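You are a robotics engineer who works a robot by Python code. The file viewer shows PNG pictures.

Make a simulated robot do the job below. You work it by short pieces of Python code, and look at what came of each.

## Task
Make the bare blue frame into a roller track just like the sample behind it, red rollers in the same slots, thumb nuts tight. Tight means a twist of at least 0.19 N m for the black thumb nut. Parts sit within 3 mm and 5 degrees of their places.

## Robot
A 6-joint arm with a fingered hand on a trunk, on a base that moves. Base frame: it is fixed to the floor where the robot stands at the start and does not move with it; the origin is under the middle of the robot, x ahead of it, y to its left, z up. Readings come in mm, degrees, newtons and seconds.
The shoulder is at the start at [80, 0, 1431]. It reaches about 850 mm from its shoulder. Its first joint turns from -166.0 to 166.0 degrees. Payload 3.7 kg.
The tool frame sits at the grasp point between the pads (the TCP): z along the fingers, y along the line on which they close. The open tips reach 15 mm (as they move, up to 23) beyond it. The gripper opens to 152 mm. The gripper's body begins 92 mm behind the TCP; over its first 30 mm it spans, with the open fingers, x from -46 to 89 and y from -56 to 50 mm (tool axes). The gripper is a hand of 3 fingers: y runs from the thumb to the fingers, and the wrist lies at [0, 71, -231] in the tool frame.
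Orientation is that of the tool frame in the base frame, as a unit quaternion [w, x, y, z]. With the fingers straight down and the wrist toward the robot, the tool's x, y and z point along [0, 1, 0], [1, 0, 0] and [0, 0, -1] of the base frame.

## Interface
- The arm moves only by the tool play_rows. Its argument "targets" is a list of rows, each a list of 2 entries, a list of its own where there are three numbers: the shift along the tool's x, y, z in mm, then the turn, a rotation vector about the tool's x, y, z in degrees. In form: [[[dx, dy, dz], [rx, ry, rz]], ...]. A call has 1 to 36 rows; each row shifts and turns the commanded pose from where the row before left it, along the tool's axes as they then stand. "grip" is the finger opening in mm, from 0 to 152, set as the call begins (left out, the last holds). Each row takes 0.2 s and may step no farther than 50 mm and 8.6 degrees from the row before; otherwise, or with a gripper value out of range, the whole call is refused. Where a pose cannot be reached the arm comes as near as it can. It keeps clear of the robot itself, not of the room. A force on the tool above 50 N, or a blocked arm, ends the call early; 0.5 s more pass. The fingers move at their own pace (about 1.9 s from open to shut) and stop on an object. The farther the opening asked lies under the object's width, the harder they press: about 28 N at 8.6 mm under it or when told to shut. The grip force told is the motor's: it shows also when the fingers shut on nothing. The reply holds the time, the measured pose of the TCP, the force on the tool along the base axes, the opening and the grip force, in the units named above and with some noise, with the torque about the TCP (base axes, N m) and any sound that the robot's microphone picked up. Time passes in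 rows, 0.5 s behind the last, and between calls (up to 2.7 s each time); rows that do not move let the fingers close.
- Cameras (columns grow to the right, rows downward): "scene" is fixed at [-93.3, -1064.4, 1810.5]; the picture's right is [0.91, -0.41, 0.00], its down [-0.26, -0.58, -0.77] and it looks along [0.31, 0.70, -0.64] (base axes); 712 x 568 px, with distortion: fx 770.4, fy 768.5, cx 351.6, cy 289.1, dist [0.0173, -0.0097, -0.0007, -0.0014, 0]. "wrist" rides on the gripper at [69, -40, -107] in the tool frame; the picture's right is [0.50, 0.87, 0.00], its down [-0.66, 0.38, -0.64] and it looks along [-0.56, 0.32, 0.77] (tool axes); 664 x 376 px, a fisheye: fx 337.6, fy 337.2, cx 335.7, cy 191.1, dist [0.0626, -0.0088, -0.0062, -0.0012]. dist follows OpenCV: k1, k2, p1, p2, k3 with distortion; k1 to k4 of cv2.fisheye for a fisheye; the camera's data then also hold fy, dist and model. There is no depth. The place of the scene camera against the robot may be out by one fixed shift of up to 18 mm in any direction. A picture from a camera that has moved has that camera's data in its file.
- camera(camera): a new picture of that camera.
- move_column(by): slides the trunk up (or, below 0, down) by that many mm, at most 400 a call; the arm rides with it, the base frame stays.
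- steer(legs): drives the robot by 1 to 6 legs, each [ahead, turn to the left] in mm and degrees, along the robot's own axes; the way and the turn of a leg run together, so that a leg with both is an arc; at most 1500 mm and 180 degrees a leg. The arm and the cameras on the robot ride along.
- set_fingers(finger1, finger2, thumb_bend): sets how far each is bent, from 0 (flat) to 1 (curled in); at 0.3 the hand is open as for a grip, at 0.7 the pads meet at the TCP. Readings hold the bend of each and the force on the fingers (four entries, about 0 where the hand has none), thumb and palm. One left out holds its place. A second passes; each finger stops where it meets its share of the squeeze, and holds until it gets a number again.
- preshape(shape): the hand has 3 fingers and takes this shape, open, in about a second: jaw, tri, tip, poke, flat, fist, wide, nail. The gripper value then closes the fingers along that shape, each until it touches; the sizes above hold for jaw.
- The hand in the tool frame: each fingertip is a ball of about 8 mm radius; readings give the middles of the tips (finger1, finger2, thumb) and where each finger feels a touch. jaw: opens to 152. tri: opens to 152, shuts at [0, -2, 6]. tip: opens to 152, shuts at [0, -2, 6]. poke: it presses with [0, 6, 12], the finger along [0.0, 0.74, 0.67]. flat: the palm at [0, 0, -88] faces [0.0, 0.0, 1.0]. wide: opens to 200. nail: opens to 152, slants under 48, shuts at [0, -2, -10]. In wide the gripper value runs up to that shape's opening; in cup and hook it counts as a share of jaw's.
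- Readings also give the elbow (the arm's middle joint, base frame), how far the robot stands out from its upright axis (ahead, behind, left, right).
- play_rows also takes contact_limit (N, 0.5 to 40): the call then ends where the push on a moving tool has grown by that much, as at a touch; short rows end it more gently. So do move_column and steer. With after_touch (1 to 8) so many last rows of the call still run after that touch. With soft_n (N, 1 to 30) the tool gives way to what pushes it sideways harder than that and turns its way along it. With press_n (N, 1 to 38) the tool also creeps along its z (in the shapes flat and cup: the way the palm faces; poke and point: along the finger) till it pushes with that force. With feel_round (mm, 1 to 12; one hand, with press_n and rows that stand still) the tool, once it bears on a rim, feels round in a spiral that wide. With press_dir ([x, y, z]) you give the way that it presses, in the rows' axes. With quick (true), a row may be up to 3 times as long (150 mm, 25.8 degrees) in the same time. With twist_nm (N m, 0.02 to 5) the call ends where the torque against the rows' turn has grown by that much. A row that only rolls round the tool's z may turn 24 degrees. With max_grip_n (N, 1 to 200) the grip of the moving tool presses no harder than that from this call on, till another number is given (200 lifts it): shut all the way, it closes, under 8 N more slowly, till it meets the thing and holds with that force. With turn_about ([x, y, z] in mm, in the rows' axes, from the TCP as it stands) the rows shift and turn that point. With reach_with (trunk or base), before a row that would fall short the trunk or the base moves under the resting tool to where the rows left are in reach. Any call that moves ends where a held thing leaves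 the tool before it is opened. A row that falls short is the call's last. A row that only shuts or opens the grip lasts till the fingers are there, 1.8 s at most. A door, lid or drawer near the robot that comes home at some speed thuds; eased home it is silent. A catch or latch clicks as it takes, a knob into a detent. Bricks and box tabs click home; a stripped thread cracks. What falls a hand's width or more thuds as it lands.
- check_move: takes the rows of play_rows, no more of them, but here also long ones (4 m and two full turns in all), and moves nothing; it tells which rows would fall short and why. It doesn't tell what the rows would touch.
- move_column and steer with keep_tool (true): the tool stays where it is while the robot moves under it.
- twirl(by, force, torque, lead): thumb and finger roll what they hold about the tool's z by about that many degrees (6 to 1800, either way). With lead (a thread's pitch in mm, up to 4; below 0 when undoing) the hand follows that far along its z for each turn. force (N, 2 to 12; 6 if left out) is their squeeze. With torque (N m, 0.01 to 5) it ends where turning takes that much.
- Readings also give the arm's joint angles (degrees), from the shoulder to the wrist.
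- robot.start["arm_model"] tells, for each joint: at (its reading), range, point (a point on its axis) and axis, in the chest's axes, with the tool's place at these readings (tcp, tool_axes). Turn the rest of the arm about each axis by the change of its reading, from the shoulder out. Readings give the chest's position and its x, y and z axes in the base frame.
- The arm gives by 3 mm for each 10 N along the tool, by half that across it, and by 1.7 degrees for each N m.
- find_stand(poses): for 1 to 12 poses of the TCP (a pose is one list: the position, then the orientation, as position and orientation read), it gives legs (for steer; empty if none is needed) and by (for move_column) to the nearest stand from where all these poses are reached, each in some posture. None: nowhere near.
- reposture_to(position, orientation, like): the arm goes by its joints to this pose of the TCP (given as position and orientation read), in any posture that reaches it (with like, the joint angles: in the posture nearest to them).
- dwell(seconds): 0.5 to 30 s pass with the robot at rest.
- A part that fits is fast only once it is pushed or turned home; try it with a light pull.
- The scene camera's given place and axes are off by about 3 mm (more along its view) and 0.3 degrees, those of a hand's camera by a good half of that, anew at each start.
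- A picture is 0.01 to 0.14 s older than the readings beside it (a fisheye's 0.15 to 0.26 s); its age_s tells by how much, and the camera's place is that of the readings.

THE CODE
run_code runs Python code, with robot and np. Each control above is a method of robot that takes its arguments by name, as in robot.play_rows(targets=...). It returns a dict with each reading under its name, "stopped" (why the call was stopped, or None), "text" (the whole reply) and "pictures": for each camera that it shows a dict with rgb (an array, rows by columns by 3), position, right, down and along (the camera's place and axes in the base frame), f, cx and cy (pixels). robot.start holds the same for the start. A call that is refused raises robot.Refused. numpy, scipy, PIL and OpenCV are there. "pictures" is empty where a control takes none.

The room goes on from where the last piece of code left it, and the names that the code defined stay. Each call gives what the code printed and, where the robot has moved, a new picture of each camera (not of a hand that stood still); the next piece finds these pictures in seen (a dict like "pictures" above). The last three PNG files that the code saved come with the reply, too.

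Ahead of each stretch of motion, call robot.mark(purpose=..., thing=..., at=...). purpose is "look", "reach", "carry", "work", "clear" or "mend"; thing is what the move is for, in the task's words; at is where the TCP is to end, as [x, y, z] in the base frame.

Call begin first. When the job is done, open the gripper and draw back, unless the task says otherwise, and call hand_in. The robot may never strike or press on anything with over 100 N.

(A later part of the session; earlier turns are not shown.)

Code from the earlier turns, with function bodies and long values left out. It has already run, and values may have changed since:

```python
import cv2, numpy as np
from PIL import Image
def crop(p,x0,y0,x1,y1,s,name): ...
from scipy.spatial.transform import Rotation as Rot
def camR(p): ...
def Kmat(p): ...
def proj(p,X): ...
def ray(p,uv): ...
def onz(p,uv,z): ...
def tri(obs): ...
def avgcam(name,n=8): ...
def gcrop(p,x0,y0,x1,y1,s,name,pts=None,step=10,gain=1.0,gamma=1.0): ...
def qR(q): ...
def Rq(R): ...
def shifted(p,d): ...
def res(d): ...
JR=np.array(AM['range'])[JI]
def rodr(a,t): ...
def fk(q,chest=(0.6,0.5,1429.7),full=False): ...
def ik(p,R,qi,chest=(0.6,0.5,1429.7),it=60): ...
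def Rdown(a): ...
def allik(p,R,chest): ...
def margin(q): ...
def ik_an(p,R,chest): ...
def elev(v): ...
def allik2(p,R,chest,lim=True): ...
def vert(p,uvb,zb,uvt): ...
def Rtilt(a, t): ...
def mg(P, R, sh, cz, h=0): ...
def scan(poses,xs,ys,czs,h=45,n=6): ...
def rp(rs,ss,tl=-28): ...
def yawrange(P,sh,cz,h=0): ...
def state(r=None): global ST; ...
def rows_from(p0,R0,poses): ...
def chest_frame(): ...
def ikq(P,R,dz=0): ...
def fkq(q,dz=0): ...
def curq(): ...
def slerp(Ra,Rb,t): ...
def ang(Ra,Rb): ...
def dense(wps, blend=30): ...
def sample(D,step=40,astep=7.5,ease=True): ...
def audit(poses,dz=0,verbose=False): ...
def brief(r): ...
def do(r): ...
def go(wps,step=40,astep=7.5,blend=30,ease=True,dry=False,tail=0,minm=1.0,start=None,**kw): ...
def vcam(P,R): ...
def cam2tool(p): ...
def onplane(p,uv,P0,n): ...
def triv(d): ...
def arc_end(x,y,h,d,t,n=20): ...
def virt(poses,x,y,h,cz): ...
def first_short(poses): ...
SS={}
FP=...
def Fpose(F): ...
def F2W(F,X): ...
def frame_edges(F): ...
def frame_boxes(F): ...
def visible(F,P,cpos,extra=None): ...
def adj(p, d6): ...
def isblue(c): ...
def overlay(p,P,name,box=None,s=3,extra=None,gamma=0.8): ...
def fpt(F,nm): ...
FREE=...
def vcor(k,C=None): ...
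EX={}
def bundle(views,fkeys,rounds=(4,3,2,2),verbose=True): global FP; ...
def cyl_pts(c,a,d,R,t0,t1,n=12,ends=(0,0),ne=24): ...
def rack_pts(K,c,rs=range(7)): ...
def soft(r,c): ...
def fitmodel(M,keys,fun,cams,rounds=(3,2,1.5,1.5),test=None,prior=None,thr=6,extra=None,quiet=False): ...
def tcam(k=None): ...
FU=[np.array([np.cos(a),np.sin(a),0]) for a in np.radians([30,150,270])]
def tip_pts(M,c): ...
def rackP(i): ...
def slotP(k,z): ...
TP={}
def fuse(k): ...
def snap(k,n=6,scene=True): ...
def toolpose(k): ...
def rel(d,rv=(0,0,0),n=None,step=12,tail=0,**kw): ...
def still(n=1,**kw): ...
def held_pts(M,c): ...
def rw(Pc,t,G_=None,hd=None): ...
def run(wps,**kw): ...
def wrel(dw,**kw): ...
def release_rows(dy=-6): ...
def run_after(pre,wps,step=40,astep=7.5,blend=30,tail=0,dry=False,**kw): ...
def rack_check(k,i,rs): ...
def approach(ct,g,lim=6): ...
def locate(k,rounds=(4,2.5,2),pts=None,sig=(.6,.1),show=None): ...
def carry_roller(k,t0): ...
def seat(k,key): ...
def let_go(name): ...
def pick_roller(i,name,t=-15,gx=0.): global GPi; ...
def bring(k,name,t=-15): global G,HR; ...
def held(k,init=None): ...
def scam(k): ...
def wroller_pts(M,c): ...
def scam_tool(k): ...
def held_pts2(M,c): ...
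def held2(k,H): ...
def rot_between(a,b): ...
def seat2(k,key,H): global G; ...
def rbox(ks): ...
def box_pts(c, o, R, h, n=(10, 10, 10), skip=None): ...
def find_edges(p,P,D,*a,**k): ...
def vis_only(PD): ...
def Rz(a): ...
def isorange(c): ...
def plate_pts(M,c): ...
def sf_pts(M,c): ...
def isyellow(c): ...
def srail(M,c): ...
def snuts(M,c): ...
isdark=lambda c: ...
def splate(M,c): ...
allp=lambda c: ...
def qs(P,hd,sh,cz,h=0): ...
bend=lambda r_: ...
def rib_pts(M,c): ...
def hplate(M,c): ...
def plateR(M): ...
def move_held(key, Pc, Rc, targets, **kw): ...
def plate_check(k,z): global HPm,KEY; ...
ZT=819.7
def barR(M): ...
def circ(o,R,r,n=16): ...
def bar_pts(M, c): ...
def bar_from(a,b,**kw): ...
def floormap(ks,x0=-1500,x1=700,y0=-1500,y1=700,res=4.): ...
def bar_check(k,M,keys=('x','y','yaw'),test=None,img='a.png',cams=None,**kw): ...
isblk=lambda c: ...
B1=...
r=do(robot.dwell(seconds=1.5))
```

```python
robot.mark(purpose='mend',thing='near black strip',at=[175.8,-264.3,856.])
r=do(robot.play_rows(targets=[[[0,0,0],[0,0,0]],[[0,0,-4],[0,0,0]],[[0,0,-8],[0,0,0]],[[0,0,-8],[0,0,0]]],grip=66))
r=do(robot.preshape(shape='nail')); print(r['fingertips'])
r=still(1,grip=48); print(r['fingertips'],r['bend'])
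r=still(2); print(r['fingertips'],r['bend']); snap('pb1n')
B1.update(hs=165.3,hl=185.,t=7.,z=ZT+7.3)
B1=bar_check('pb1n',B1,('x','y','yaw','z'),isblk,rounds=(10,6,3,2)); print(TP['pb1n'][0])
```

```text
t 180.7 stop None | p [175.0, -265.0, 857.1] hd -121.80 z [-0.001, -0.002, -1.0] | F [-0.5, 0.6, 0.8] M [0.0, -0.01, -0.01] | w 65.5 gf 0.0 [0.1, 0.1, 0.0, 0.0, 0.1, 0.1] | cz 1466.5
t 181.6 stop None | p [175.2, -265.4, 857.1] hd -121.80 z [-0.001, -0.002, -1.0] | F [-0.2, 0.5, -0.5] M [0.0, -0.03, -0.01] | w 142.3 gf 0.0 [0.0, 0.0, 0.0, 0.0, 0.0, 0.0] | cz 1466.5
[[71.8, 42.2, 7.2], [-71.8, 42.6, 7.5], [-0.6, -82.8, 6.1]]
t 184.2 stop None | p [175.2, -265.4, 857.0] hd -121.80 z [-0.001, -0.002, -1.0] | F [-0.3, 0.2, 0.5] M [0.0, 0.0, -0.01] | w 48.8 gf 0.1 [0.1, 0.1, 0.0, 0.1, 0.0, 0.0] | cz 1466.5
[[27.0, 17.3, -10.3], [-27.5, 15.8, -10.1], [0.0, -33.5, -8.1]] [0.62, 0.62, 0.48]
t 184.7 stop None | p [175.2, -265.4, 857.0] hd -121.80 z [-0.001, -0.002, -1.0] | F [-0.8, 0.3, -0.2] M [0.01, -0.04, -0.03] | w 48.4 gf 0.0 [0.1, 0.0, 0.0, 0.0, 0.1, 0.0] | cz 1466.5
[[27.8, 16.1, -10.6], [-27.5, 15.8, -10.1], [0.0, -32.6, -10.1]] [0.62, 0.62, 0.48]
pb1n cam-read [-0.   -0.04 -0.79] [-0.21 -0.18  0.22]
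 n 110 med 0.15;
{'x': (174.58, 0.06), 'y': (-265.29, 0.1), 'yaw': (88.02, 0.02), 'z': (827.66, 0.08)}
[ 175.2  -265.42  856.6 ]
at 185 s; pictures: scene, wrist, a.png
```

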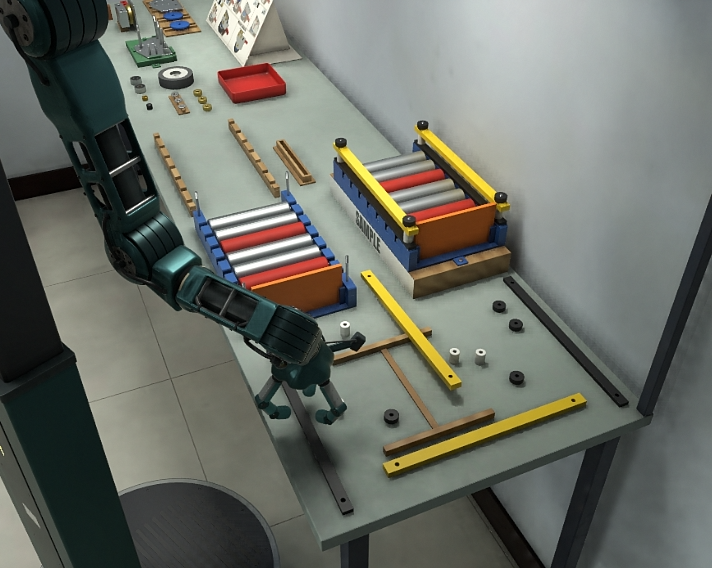

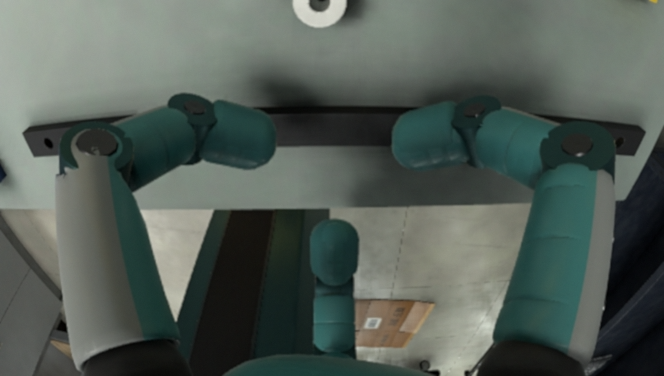

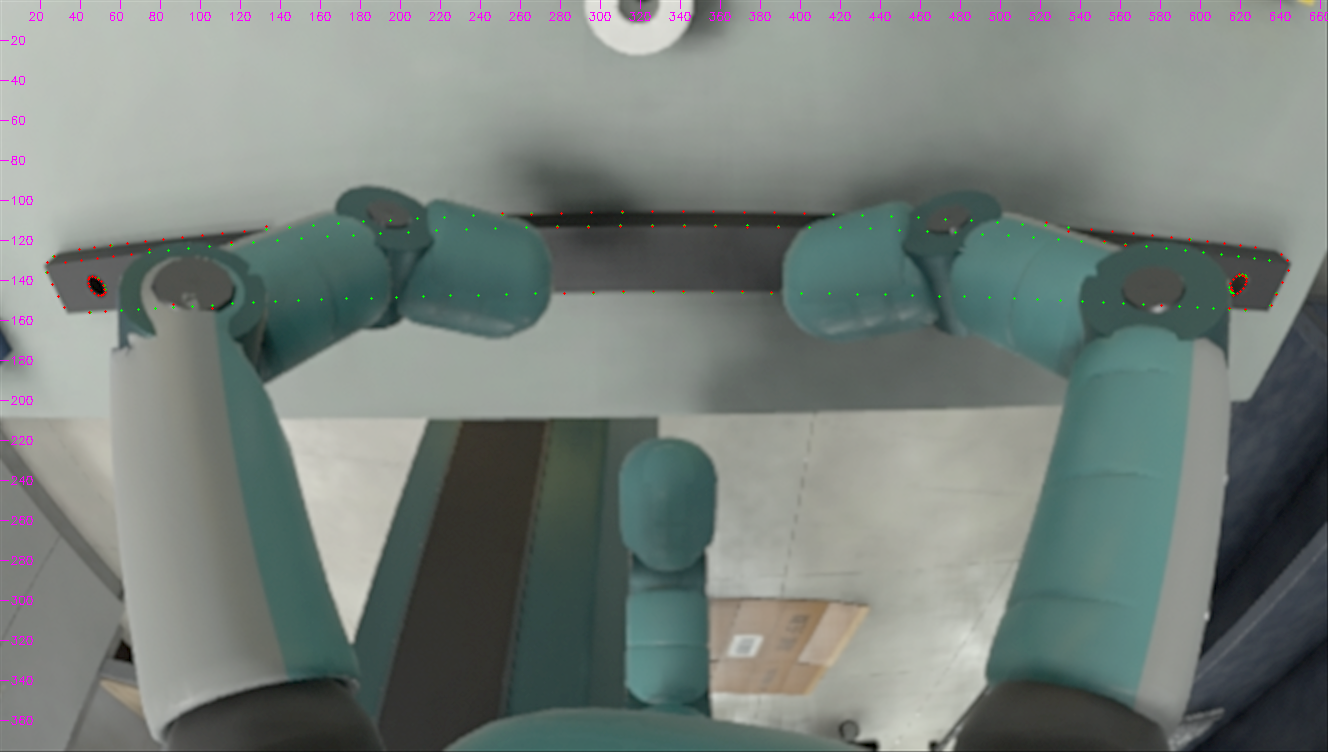

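```python
p_,R_=TP['pb1n']; Rt=Rdown(B1['yaw']+150); nvec=Rt@FU[1]; xy=(np.array([B1['x'],B1['y'],0])-5.5*nvec)[:2].tolist(); print(xy)
robot.mark(purpose='reach',thing='near black strip',at=xy+[821.])
rows=rows_from(p_,R_,[(np.array(xy+[z]),Rt) for z in (846,835,827,821,815)])
r=do(robot.play_rows(targets=rows,contact_limit=3)); print(r['fingertips'],r.get('touch'))
assert r['stopped'] and r['position'][2]<825
r=still(6,grip=0,max_grip_n=8,press_n=3); print(r['fingertips'],r.get('touch'),r.get('mean force'))
```

```text
[180.07882994508526, -265.48145420279354]
t 187.2 stop stopped in row 5: the force on the tool changed by as much as was asked; the commanded pose now lies on the row's line, as far along as the tool got | p [182.1, -264.3, 818.1] hd -121.80 z [-0.001, -0.002, -1.0] | F [-0.8, -0.7, 2.7] M [0.04, -0.03, 0.0] | w 48.3 gf 0.0 [0.8, 0.7, 0.1, 0.0, 0.3, 0.0] | cz 1466.5
[[27.8, 16.1, -10.6], [-27.5, 15.8, -10.1], [0.0, -32.6, -10.1]] [[25.3, 11.6, -1.5], [-24.7, 12.3, -1.4], None]
t 189.2 stop None | p [179.6, -264.6, 816.8] hd -121.80 z [-0.002, -0.001, -1.0] | F [-1.0, -0.9, 2.6] M [-0.02, 0.01, 0.04] | w 24.8 gf 7.9 [3.8, 8.8, 0.0, 0.1, 4.2, 0.1] | cz 1466.5
[[16.6, 8.7, -11.1], [-19.0, 11.8, -10.7], [-0.1, -17.7, -11.4]] [[8.9, 11.2, -6.4], [-13.8, 8.5, -9.3], [-5.5, -13.9, -5.9]] [0.05, 0.36, 2.7]
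at 189 s; pictures: scene, wrist
```

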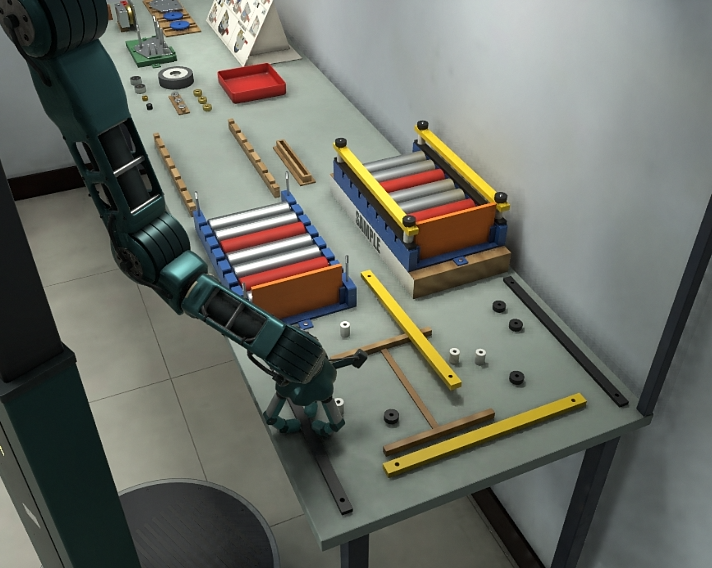

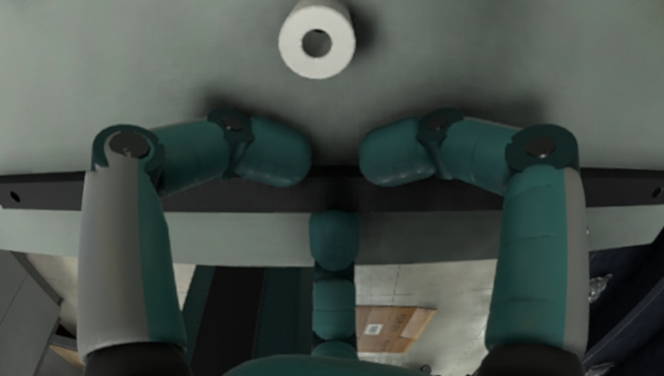

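```python
WL=F2W(FP,(-FP['us'],0,0))[0]; WR=F2W(FP,(FP['us'],0,0))[0]
robot.mark(purpose='carry',thing='near black strip',at=[WL[0]+5,WL[1],866.])
r=rel((0,0,-32),step=8,tail=2); print(r['fingertips'],r.get('touch'),r.get('mean force')); snap('lb1')
def inhand(k,M,test,img='a.png',rounds=(8,5,3,2),keys=('x','y','z','yaw','pitch','roll'),scene=True,prior=None,**kw):
    p=vcor(k); cams=[p]+([scam(k)] if scene else [])
    M=fitmodel(M,list(keys),bar_pts,cams,test=test,rounds=rounds,prior={'roll':5,'pitch':3,**(prior or {})},thr=4,**kw)
    overlay(p,vis_only(bar_pts(M,p['position'])),img,(0,100,664,280),2.2,extra=M['_ed'][0][1],gamma=0.55)
    p_,R_=toolpose(k); o=np.array([M[a] for a in 'xyz']); M['_g']=R_.T@(o-p_); M['_R']=R_.T@barR(M); print('in tool',M['_g']); return M
def carried(M,k):
    # the held bar's pose guessed for view k from its last place in the hand
    p_,R_=toolpose(k); o=p_+R_@M['_g']; R=R_@M['_R']; M=dict(M); e=Rot.from_matrix(R).as_euler('ZYX',degrees=True)
    M.update(x=o[0],y=o[1],z=o[2],yaw=e[0],pitch=-e[1],roll=e[2]); return M
p_,R_=toolpose('lb1'); o=p_+5.5*nvec+[0,0,10.2]; H1=dict(B1); H1.update(x=o[0],y=o[1],z=o[2])
H1=inhand('lb1',H1,isblk)
```

```text
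t 190.5 stop None | p [180.4, -264.5, 848.1] hd -121.80 z [-0.001, -0.002, -1.0] | F [-0.2, 0.2, -0.5] M [-0.01, 0.0, 0.01] | w 23.7 gf 7.7 [4.0, 8.0, 0.0, 0.0, 4.0, 0.0] | cz 1466.5
[[16.6, 8.7, -11.1], [-19.0, 11.8, -10.7], [-0.1, -17.7, -11.4]] [[9.2, 10.3, -5.9], [-14.4, 7.8, -8.7], [-5.5, -12.8, -7.3]] [-0.41, 0.38, -0.54]
lb1 cam-read [-0.43  0.7  -0.4 ] [-0.17 -0.28  0.07]
 n 96 med 0.17; n 120 med 0.33;
{'x': (173.35, 0.06), 'y': (-265.35, 0.18), 'z': (858.48, 0.07), 'yaw': (88.09, 0.03), 'pitch': (0.46, 0.04), 'roll': (0.55, 0.42)}
in tool [ -5.19   4.66 -10.55]
at 191 s; pictures: scene, wrist, a.png
```

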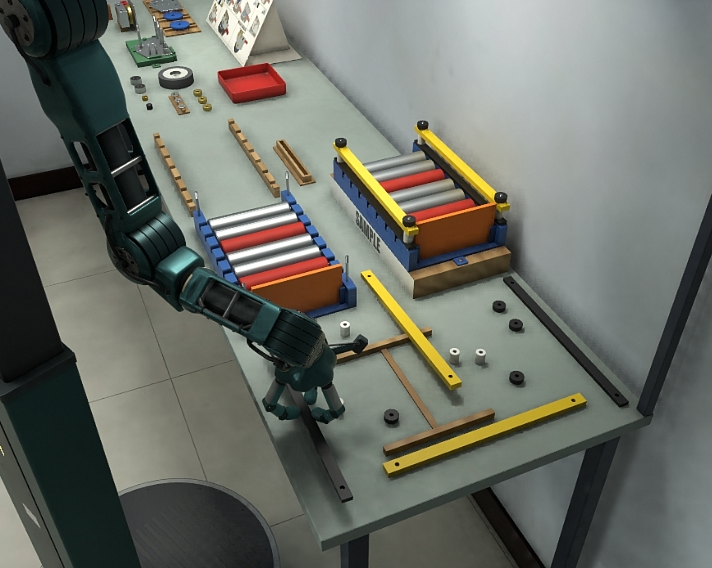

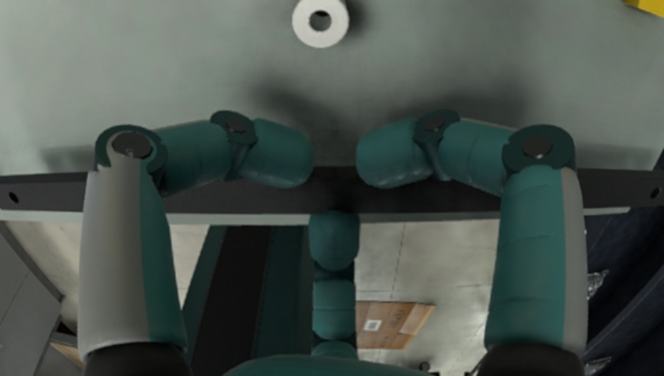

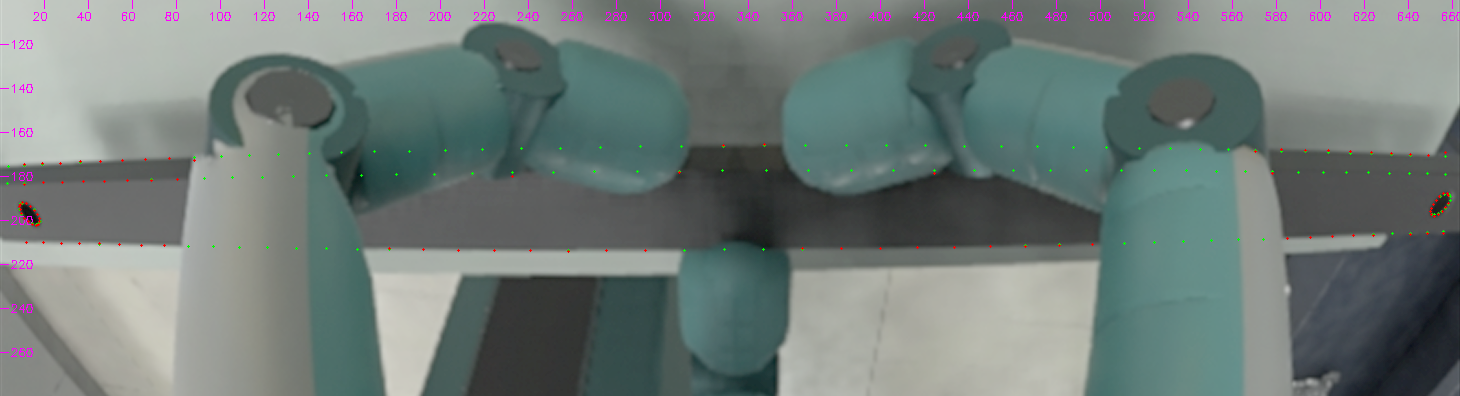

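```python
def bar_wp(M,o,yaw,pitch=0.):
    R=Rz(yaw)@rodr(np.array([0,1.,0]),np.radians(-pitch))@rodr(np.array([1.,0,0]),np.radians(M['roll'])); Rt=R@M['_R'].T
    return (np.array(o,float)-Rt@M['_g'],Rt)
YW=90+FP['yaw']
wps=[bar_wp(H1,(174,-263,905),82),bar_wp(H1,(172,-225,949),76),bar_wp(H1,(168,-60,951),85),bar_wp(H1,(WL[0],WL[1]-15,951),YW),bar_wp(H1,(WL[0],WL[1],942),YW)]
go(wps,dry=2,step=32,blend=[20,25,50,10])
r=run(wps,step=32,blend=[20,25,50,10],tail=2); print(r['fingertips'],r.get('touch')); snap('hb1')
ROLL=rbox(range(1,8))+[((-88.5,-172,0),(88.5,-164,95))]
EX['hb1']=ROLL+[((-111,-185,115),(-92,185,122))]
locate('hb1',rounds=(5,3,2),sig=(1.,.12),show='b.png')
H1=inhand('hb1',carried(H1,'hb1'),isblk,rounds=(4,3,2))
```

```text
[ 181. -264.  858.] tilt 0 [  79.    7.   81.   37. -104.   70.]
[ 181. -263.  879.] tilt 0 [  79.    6.   87.   38. -106.   75.]
[ 180. -252.  907.] tilt 1 [  78.    3.   97.   40. -108.   84.]
[ 179. -231.  929.] tilt 1 [  76.    0.  105.   41. -109.   91.]
[ 178. -202.  939.] tilt 1 [  73.   -4.  111.   42. -109.   95.]
[ 178. -172.  939.] tilt 1 [  69.   -7.  115.   41. -107.   97.]
[ 177. -141.  939.] tilt 1 [  64.  -11.  118.   41. -105.  100.]
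[ 176. -110.  940.] tilt 1 [  57.  -14.  121.   40. -102.  103.]
[175. -80. 940.] tilt 1 [ 50. -16. 123.  39. -98. 107.]
[175. -49. 940.] tilt 1 [ 42. -18. 125.  38. -93. 112.]
[174. -18. 940.] tilt 1 [ 33. -20. 126.  36. -88. 118.]
[174.  12. 940.] tilt 1 [ 23. -20. 126.  33. -83. 125.]
[174.  43. 940.] tilt 1 [ 14. -20. 126.  29. -79. 133.]
[173.  74. 940.] tilt 1 [  5. -18. 125.  25. -76. 140.]
[173. 104. 940.] tilt 1 [ -4. -16. 123.  21. -73. 148.]
[173. 135. 940.] tilt 1 [-11. -14. 121.  17. -72. 154.]
[173. 155. 937.] tilt 1 [-15. -12. 119.  14. -70. 158.]
[173. 164. 931.] tilt 1 [-17. -11. 117.  13. -69. 159.]
rows 18 audit (6.0, 9.7, 1124)
rows 18 audit (6.0, 9.7, 1124)
t 195.0 stop None | p [174.7, 163.7, 933.6] hd -120.85 z [-0.005, -0.009, -1.0] | F [-0.7, 0.2, -0.5] M [0.01, 0.02, -0.01] | w 23.4 gf 8.4 [3.8, 7.8, 0.0, 0.0, 4.0, 0.1] | cz 1466.5
[[16.6, 8.7, -11.1], [-19.0, 11.8, -10.7], [-0.1, -17.7, -11.4]] [[8.7, 11.5, -6.3], [-14.4, 7.8, -8.5], [-4.4, -13.6, -7.2]]
hb1 cam-read [-1.56 -0.49 -1.2 ] [-0.03 -0.1  -0.03]
hb1 edges 92 med 0.23 view [ 0.49  0.22  0.95 -0.03  0.02 -0.02]
 n 103 med 0.21; n 121 med 0.28;
{'x': (166.38, 0.06), 'y': (162.71, 0.2), 'z': (942.8, 0.06), 'yaw': (89.28, 0.03), 'pitch': (0.05, 0.04), 'roll': (1.7, 0.35)}
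in tool [ -5.64   3.72 -10.29]
at 195 s; pictures: scene, wrist, b.png, a.png
```

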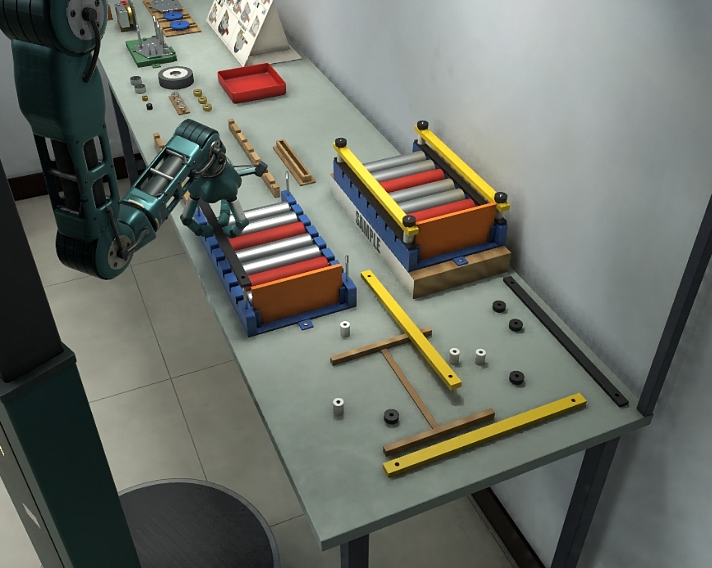

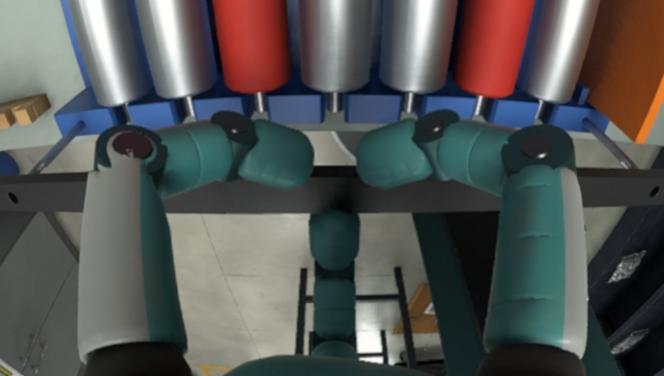

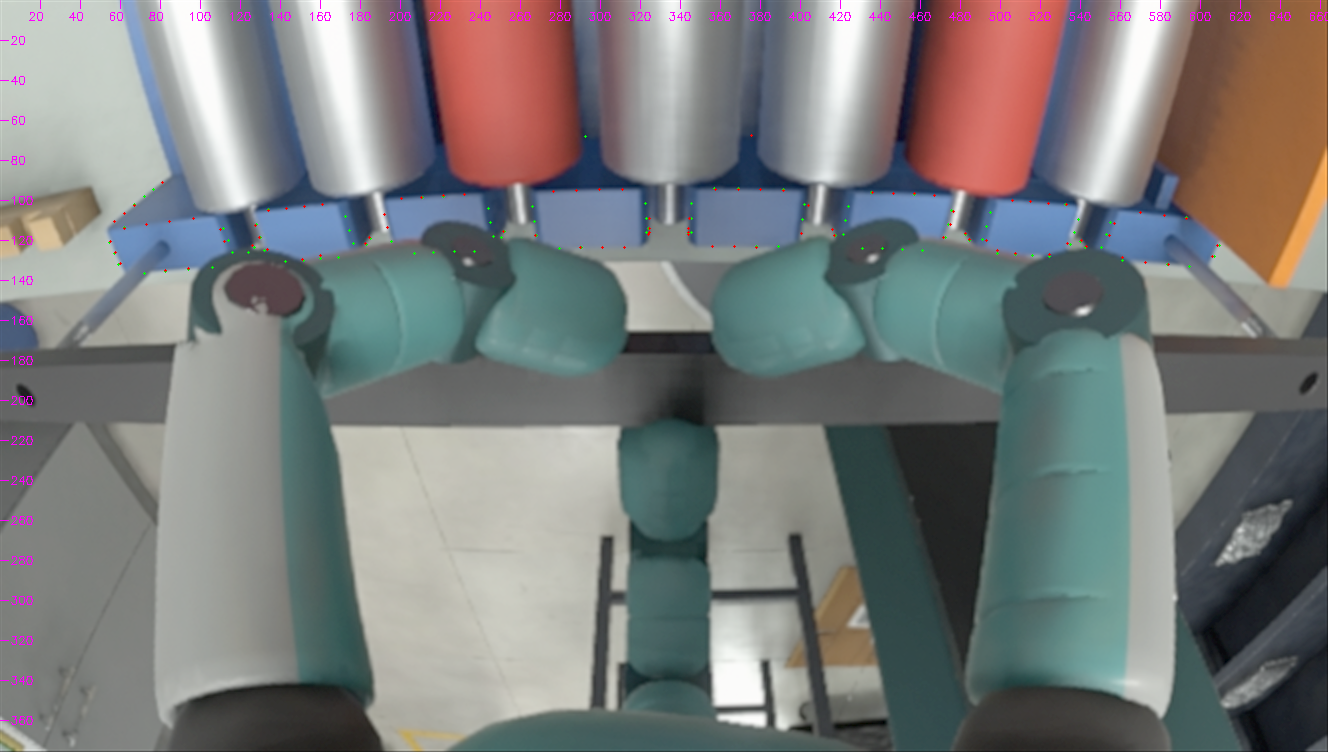

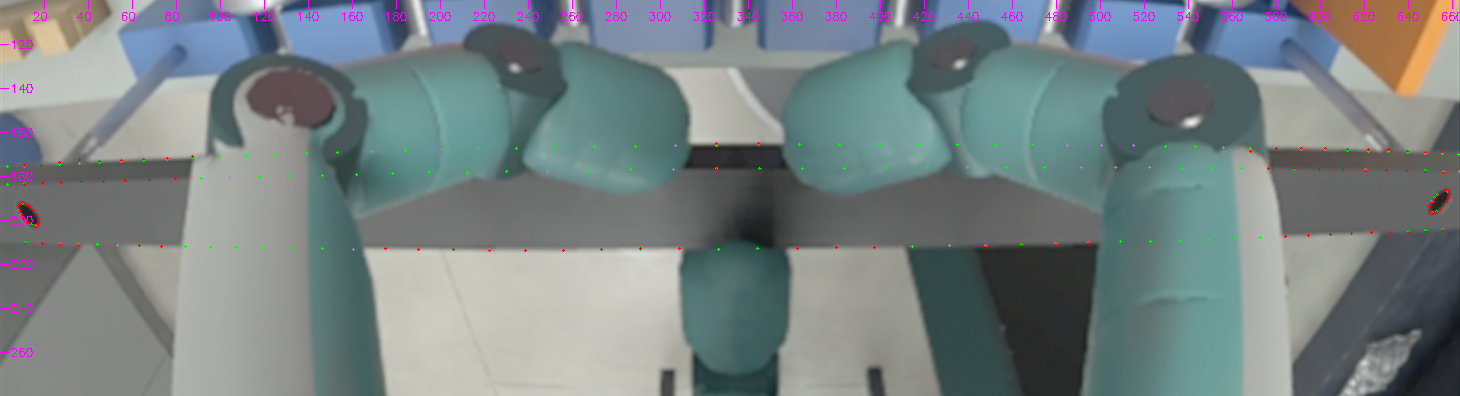

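```python
p=vcor('hb1')
gcrop(p,0,0,664,376,2,'a.png',gamma=0.6,step=20)
Image.fromarray(SS['hb1']['rgb'] if isinstance(SS['hb1'],dict) else SS['hb1']).save('b.png')
```

```text
at 195 s; pictures: a.png, b.png
```

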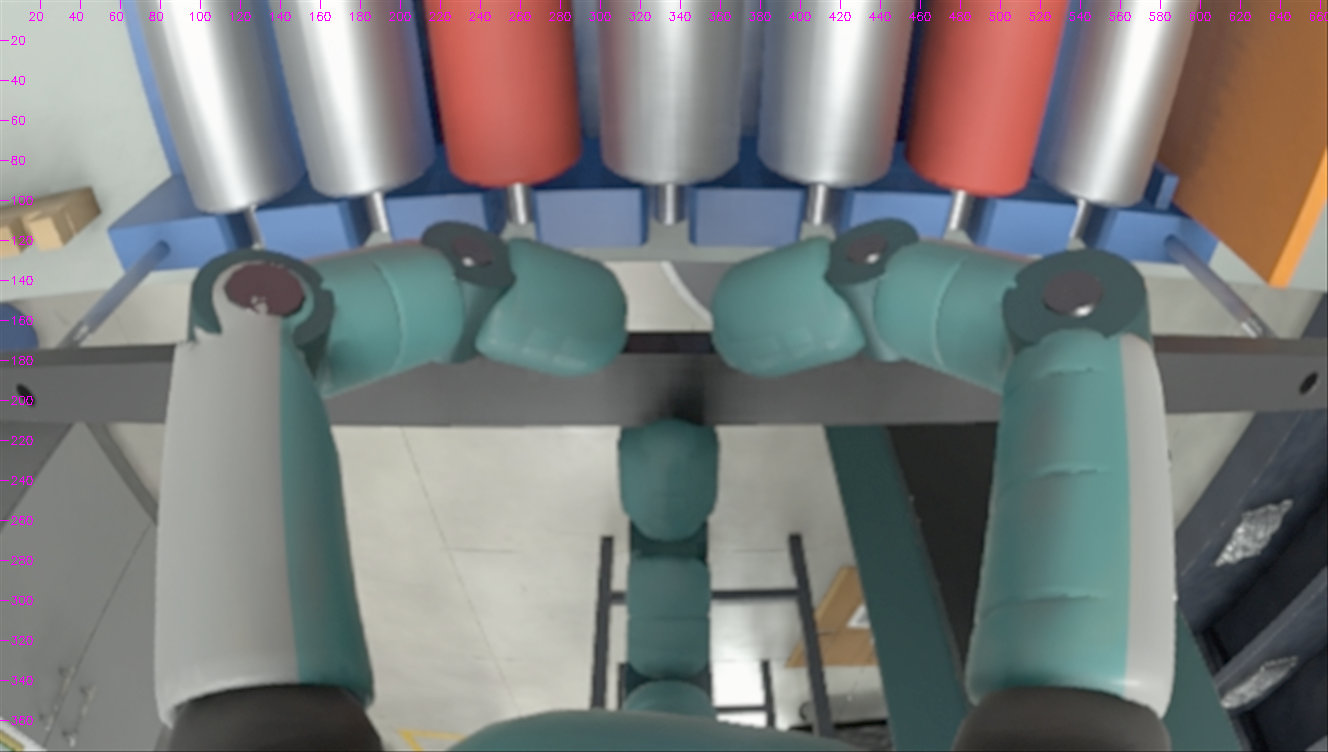

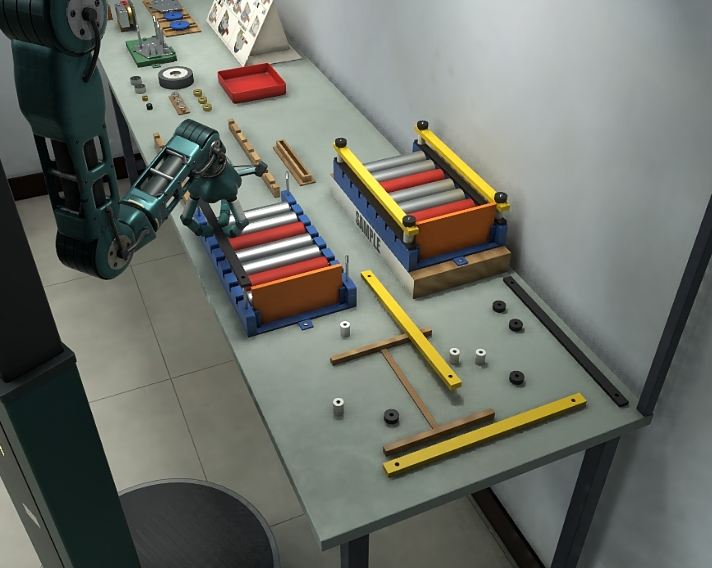

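```python
p=vcor('hb1')
print({k:round(v,2) for k,v in H1.items() if not k.startswith('_')}); print(FP)
def stud_pts(M,c): 
    return cyl_pts(c,(M['x'],M['y'],870),(0,0,1),M['r'],3,M['t1'],n=24)
res={}
for nm in ('NL','FL'):
    t=fpt(FP,'t'+nm); M=dict(x=t[0],y=t[1],r=3.0,t1=56 if nm=='NL' else 56)
    M=fitmodel(M,['x','r'],stud_pts,[p],rounds=(2,1.5,1.5),thr=3,prior={'r':0.5}); res[nm]=M; print(nm,t)
P=np.vstack([stud_pts(res[n],p['position'])[0] for n in res]+[circ(fpt(FP,'t'+n),np.eye(3),3)[0] for n in res]+[vis_only(bar_pts(H1,p['position']))])
overlay(p,P,'a.png',(0,110,100,220),10,gamma=0.6); overlay(p,P,'b.png',(564,110,664,220),10,gamma=0.6)
```

```text
{'x': 166.38, 'y': 162.71, 'z': 942.8, 'yaw': 89.28, 'pitch': 0.05, 'roll': 1.7, 'hs': 165.3, 'rh': 3.3, 'hl': 185.0, 'hw': 8.96, 't': 7.0}
{'cx': np.float64(267.25413584250293), 'cy': np.float64(161.16359824184306), 'yaw': np.float64(-0.741685351078188), 'z0': np.float64(819.6163249181433), 'Wi': np.float64(92.41418677938321), 'Wo': np.float64(110.4523843255591), 'Lh': np.float64(189.83253770867165), 'H': np.float64(49.25726108670053), 'tf': np.float64(5.475857991556602), 'pit': np.float64(44.028636951714), 'v0': np.float64(0.04229708430244378), 'ws': np.float64(11.958750092637882), 'wc': np.float64(12.573181916056186), 'zs': 32.0, 'us': np.float64(101.43440177038383), 'vs': np.float64(164.61268850675185), 'Hs': np.float64(109.43681503420956)}
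 n 45 med 0.08;
{'x': (164.11, 0.06), 'r': (2.84, 0.05)}
NL [163.7   -2.12 929.05]
 n 45 med 0.07;
{'x': (168.48, 0.06), 'r': (2.78, 0.05)}
FL [167.96 327.08 929.05]
at 195 s; pictures: a.png, b.png
```

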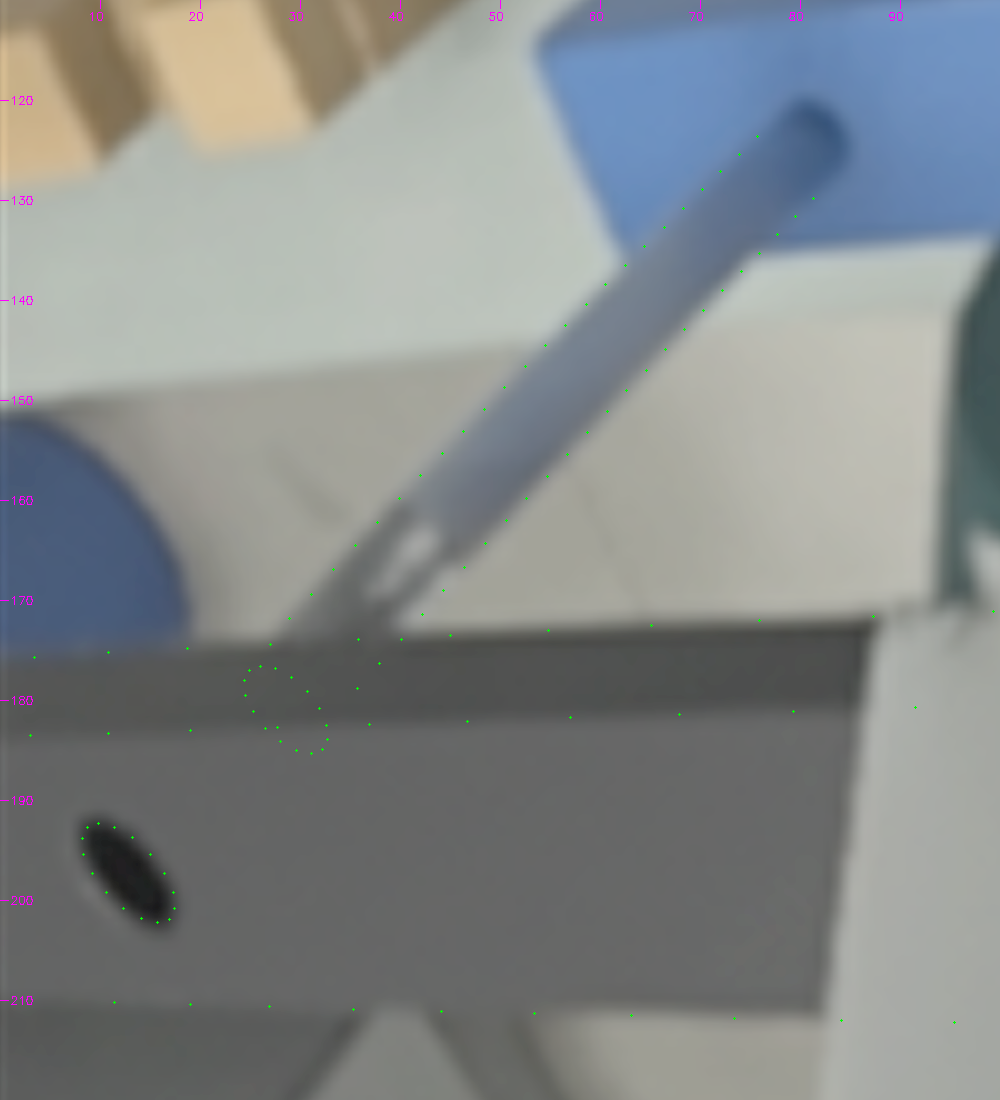

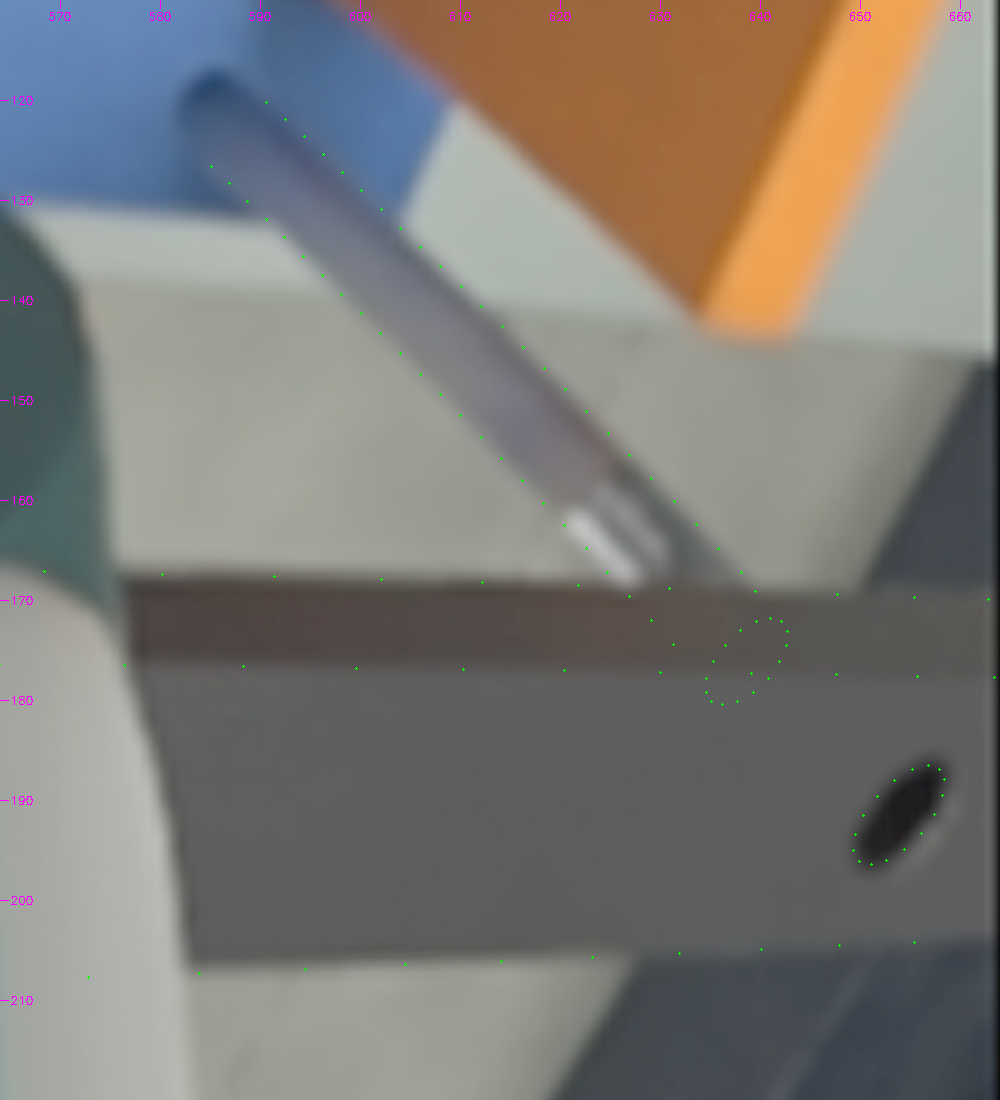

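```python
FP['vs']=165.1
robot.mark(purpose='carry',thing='near black strip',at=[174.3,163.5,868])
Rt=state()[1]
rows=[[(Rt.T@np.array([-0.3,-0.2,-3.])).tolist(),[0,0,0]]]+[[(Rt.T@np.array([0,0,-3.])).tolist(),[0,0,0]]]*2+[[(Rt.T@np.array([0,0,-5.])).tolist(),[0,0,0]]]*11
r=do(robot.play_rows(targets=rows,contact_limit=3))
print(r['text'])
```

```text
t 198.6 stop stopped in row 14: the force on the tool changed by as much as was asked; the commanded pose now lies on the row's line, as far along as the tool got | p [174.4, 163.4, 871.3] hd -120.85 z [-0.003, -0.012, -1.0] | F [0.0, 0.1, 1.5] M [0.0, 0.0, 0.01] | w 23.8 gf 7.6 [4.7, 8.3, 0.0, 0.0, 4.4, 0.0] | cz 1466.5
time_s: 198.6
position: [174.4, 163.4, 871.3]
orientation: [0.006, 0.964, -0.266, 0.0]
ft_force: [0.0, 0.1, 1.5]
moment: [0.0, 0.0, 0.01]
gripper_width: 23.8
finger_force: 7.6
shape: nail
bend: [0.71, 0.69, 0.57]
finger forces: [4.7, 8.3, 0.0, 0.0, 4.4, 0.0]
fingertips: [[14.2, 9.8, -12.5], [-18.9, 11.1, -10.2], [-0.1, -17.7, -11.4]]
touch: [[9.6, 9.9, -5.8], [-13.7, 7.5, -9.8], [-4.7, -13.3, -6.5]]
joint angles: [-16.8, -10.9, 0.0, 103.7, 15.2, -56.2, 155.5]
elbow: [-66.0, -61.0, 1124.1]
joints allow a turn about the tool's z of: [10.0, -100.0]
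trunk travel left (down, up): [-826.0, 14.0]
robot x, y, heading: [-116.0, -71.9, 22.4]
stands out: [462.0, 268.0, 304.0, 304.0]
chest position: [-115.2, -70.7, 1466.5]
chest axes: [[0.9256, 0.3785, 0.0], [-0.3785, 0.9256, 0.0], [0.0, 0.0, 1.0]]
stops so far: 1
stopped in row 14: the force on the tool changed by as much as was asked; the commanded pose now lies on the row's line, as far along as the tool got
at 199 s; pictures: scene, wrist
```

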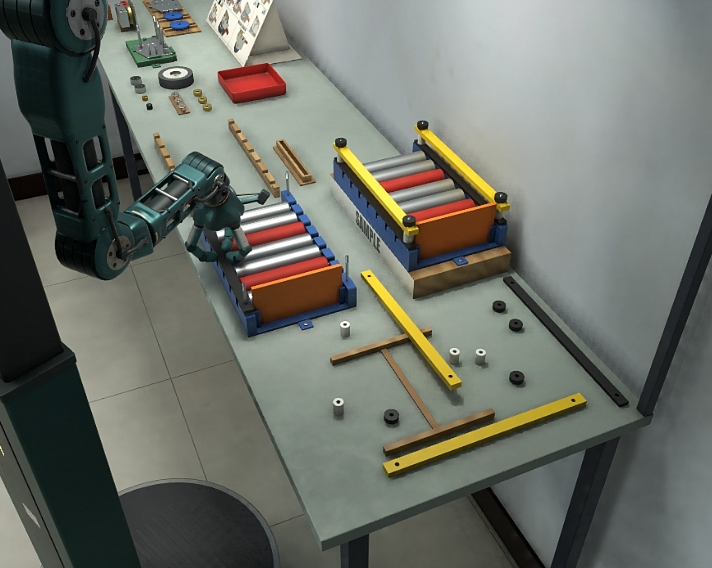

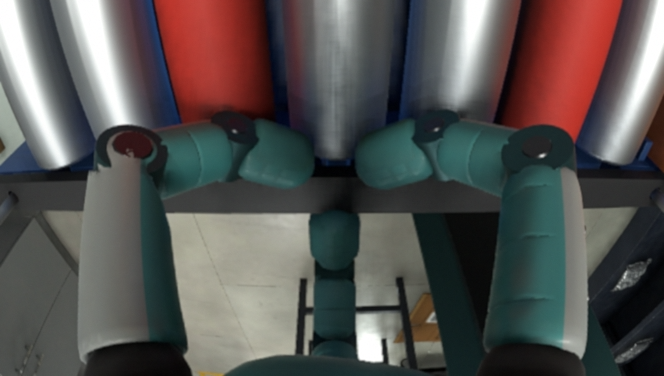

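```python
np.set_printoptions(precision=2,suppress=True,linewidth=170)
print(JR)
sh=(-42,-41)
pts={'s1':(322.8,-93.3,826),'s2':(234.8,-263,826),'s3':(472.5,-239,826),'y1':(429.6,-133.8,830),'n1':(308,-316,820),'NLlo':(163.7,-2,882),'NLhi':(163.7,-2,945),'FLlo':(168,327,882),'FLhi':(168,327,945),'WL':(166,162,900)}
for cz in (1466,1420,1380):
    print(cz)
    for n,P in pts.items():
        print('  ',n,[ (hd,int(mg(P,Rdown(hd),sh,cz,22.4)[0])) for hd in (180,200,220,240,260,280,300,320)], qs(P,240,sh,cz,22.4))
```

```text
[[-164.  164.]
 [ -66.  124.]
 [   2.  147.]
 [-164.  164.]
 [-115.   55.]
 [-172.  172.]]
1466
   s1 [(180, 6), (200, 38), (220, 52), (240, 39), (260, 28), (280, 19), (300, 13), (320, 11)] [41, 11, 69, 41, -75, 92]
   s2 [(180, 51), (200, 44), (220, 32), (240, 22), (260, 14), (280, 9), (300, 6), (320, 5)] [72, 15, 62, 37, -93, 67]
   s3 [(180, -99), (200, -99), (220, -99), (240, -99), (260, -99), (280, -99), (300, -99), (320, -99)] None
   y1 [(180, 14), (200, 24), (220, 13), (240, -99), (260, -99), (280, -99), (300, -99), (320, -99)] None
   n1 [(180, 33), (200, 24), (220, 7), (240, -99), (260, -99), (280, -99), (300, -99), (320, -99)] None
   NLlo [(180, 12), (200, 9), (220, 30), (240, 33), (260, 22), (280, 9), (300, -1), (320, -9)] [30, -21, 114, 37, -78, 109]
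   NLhi [(180, 9), (200, 6), (220, 17), (240, 19), (260, 12), (280, 0), (300, -11), (320, -21)] [30, -21, 127, 36, -89, 118]
   FLlo [(180, 38), (200, 45), (220, 21), (240, -7), (260, 20), (280, 45), (300, 38), (320, 27)] [-38, 9, 83, 0, -53, -180]
   FLhi [(180, 27), (200, 37), (220, 16), (240, -7), (260, 16), (280, 38), (300, 27), (320, 16)] [-38, 10, 97, 0, -66, -180]
   WL [(180, 38), (200, 26), (220, -1), (240, 15), (260, 37), (280, 31), (300, 18), (320, 6)] [-17, -13, 111, 15, -61, 157]
1420
   s1 [(180, 4), (200, 32), (220, 43), (240, 31), (260, 19), (280, 9), (300, 2), (320, -3)] [41, 9, 82, 39, -84, 99]
   s2 [(180, 45), (200, 36), (220, 24), (240, 13), (260, 4), (280, -2), (300, -6), (320, -8)] [72, 13, 76, 38, -102, 74]
   s3 [(180, -3), (200, -99), (220, -99), (240, -99), (260, -99), (280, -99), (300, -99), (320, -99)] None
   y1 [(180, 9), (200, 38), (220, 35), (240, 24), (260, 1), (280, -99), (300, -99), (320, -99)] [42, 33, 44, 41, -73, 90]
   n1 [(180, 46), (200, 42), (220, 33), (240, 20), (260, -99), (280, -99), (300, -99), (320, -99)] [69, 34, 41, 38, -88, 67]
   NLlo [(180, 9), (200, 7), (220, 20), (240, 23), (260, 14), (280, 2), (300, -9), (320, -18)] [30, -21, 124, 37, -86, 115]
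   NLhi [(180, 6), (200, 4), (220, 8), (240, 10), (260, 4), (280, -8), (300, -19), (320, -29)] [30, -19, 136, 37, -98, 124]
   FLlo [(180, 30), (200, 40), (220, 17), (240, -7), (260, 17), (280, 39), (300, 30), (320, 19)] [-38, 9, 93, 0, -63, -180]
   FLhi [(180, 19), (200, 29), (220, 14), (240, -7), (260, 13), (280, 29), (300, 20), (320, 9)] [-38, 12, 104, 0, -76, -180]
   WL [(180, 29), (200, 22), (220, -2), (240, 12), (260, 28), (280, 23), (300, 10), (320, -1)] [-17, -12, 121, 14, -71, 159]
1380
   s1 [(180, 3), (200, 28), (220, 36), (240, 24), (260, 13), (280, 2), (300, -5), (320, -12)] [41, 8, 91, 39, -90, 105]
   s2 [(180, 40), (200, 29), (220, 17), (240, 6), (260, -3), (280, -11), (300, -16), (320, -17)] [72, 13, 86, 40, -109, 80]
   s3 [(180, 25), (200, 15), (220, -99), (240, -99), (260, -99), (280, -99), (300, -99), (320, -99)] None
   y1 [(180, 7), (200, 33), (220, 43), (240, 32), (260, 24), (280, 8), (300, -99), (320, -99)] [42, 30, 58, 40, -82, 97]
   n1 [(180, 41), (200, 37), (220, 26), (240, 17), (260, 10), (280, 7), (300, -99), (320, -99)] [69, 30, 56, 38, -98, 75]
   NLlo [(180, 8), (200, 5), (220, 12), (240, 15), (260, 8), (280, -4), (300, -15), (320, -25)] [30, -20, 132, 36, -93, 121]
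   NLhi [(180, 0), (200, 0), (220, 0), (240, 3), (260, -3), (280, -14), (300, -25), (320, -35)] [30, -15, 143, 38, -106, 131]
   FLlo [(180, 23), (200, 33), (220, 15), (240, -7), (260, 14), (280, 33), (300, 23), (320, 13)] [-38, 10, 101, 0, -71, -180]
   FLhi [(180, 13), (200, 22), (220, 11), (240, -7), (260, 11), (280, 22), (300, 13), (320, 4)] [-38, 14, 110, 0, -84, -180]
   WL [(180, 22), (200, 19), (220, -2), (240, 10), (260, 21), (280, 15), (300, 4), (320, -7)] [-17, -10, 128, 13, -80, 162]
at 199 s; pictures: none, as the robot has not moved
```

```python
robot.mark(purpose='clear',thing='near black strip',at=[174.4,163.4,900])
p,R=state()
R240=Rdown(240)
wps=[((174.4,163.4,955),R240),((300,-55,955),R240),((322.8,-93.3,925),R240),((322.8,-93.3,862),R240)]
go(wps,dry=2,blend=35)
r=do(robot.play_rows(targets=[[[0,0,0],[0,0,0]]]*2,grip=36))
print(r['fingertips'],r['finger forces'])
```

```text
[174. 163. 884.] tilt 1 [-17. -11. 107.  15. -59. 156.]
[174. 163. 911.] tilt 0 [-16. -11. 113.  15. -64. 157.]
[179. 155. 947.] tilt 0 [-14. -11. 120.  16. -72. 156.]
[198. 122. 955.] tilt 0 [ -4. -11. 122.  21. -77. 148.]
[218.  88. 955.] tilt 0 [  6. -10. 121.  27. -81. 140.]
[237.  54. 955.] tilt 0 [ 14.  -8. 119.  31. -85. 132.]
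[257.  20. 955.] tilt 0 [ 22.  -5. 116.  34. -89. 126.]
[277. -14. 955.] tilt 0 [ 29.  -1. 112.  36. -92. 121.]
[296. -48. 952.] tilt 0 [ 35.   3. 107.  38. -95. 116.]
[314. -79. 936.] tilt 0 [ 40.   7.  99.  39. -94. 109.]
[323. -93. 901.] tilt 0 [ 41.   8.  89.  39. -89. 103.]
[323. -93. 875.] tilt 0 [ 41.   9.  83.  39. -84.  99.]
[323. -93. 862.] tilt 0 [ 41.   9.  80.  40. -82.  97.]
rows 13 audit (14.9, 9.8, 1124)
t 199.8 stop None | p [174.4, 163.4, 871.2] hd -120.85 z [-0.005, -0.009, -1.0] | F [0.2, 0.5, 0.1] M [-0.02, -0.04, 0.01] | w 35.5 gf 0.2 [0.0, 0.1, 0.0, 0.1, 0.1, 0.1] | cz 1466.5
[[22.5, 12.8, -9.5], [-22.6, 13.2, -9.6], [0.2, -25.8, -10.0]] [0.0, 0.1, 0.0, 0.1, 0.1, 0.1]
at 200 s; pictures: scene, wrist
```

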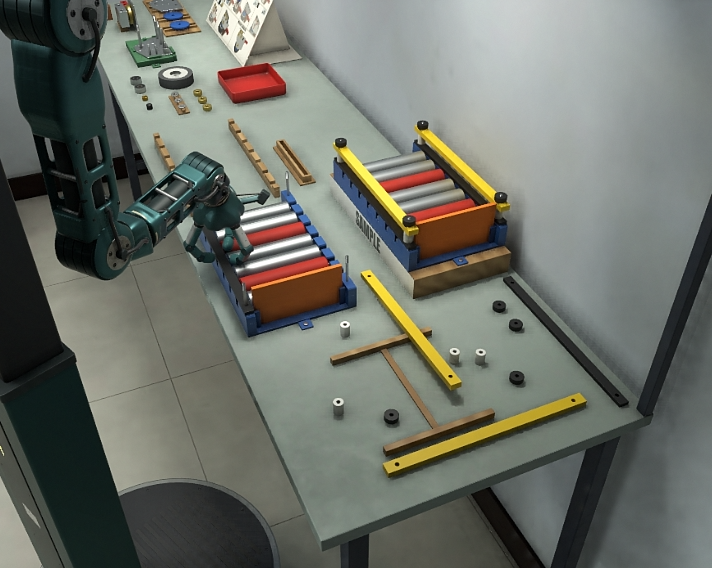

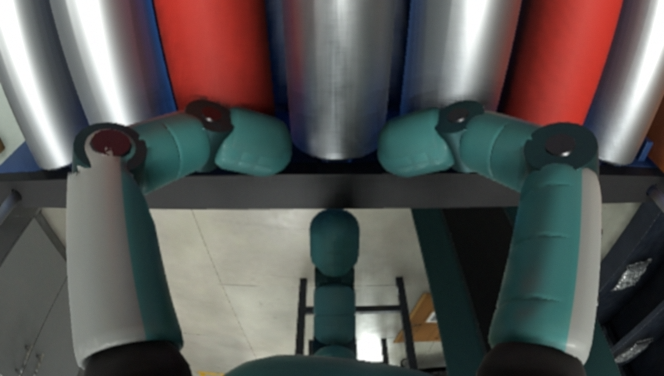

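```python
robot.mark(purpose='reach',thing='white spacer',at=[322.8,-93.3,826])
wps=[((174.4,163.4,955),R240),((300,-55,955),R240),((322.8,-93.3,925),R240),((322.8,-93.3,850),R240)]
r=run(wps,blend=35,tail=2)
snap('s1a')
gcrop(vcor('s1a'),0,0,664,376,2,'a.png',gamma=0.7,step=20,pts=proj(vcor('s1a'),[FREE['s1']]))
```

```text
rows 14 audit (15.1, 9.2, 1123)
t 203.1 stop None | p [323.5, -93.5, 848.6] hd -119.66 z [0.001, 0.004, -1.0] | F [-0.3, -0.5, -1.0] M [-0.04, 0.0, -0.01] | w 35.5 gf 0.0 [0.0, 0.1, 0.0, 0.0, 0.1, 0.0] | cz 1466.5
s1a cam-read [-0.86  0.76 -0.46] [-0.1  -0.04  0.11]
at 203 s; pictures: scene, wrist, a.png
```

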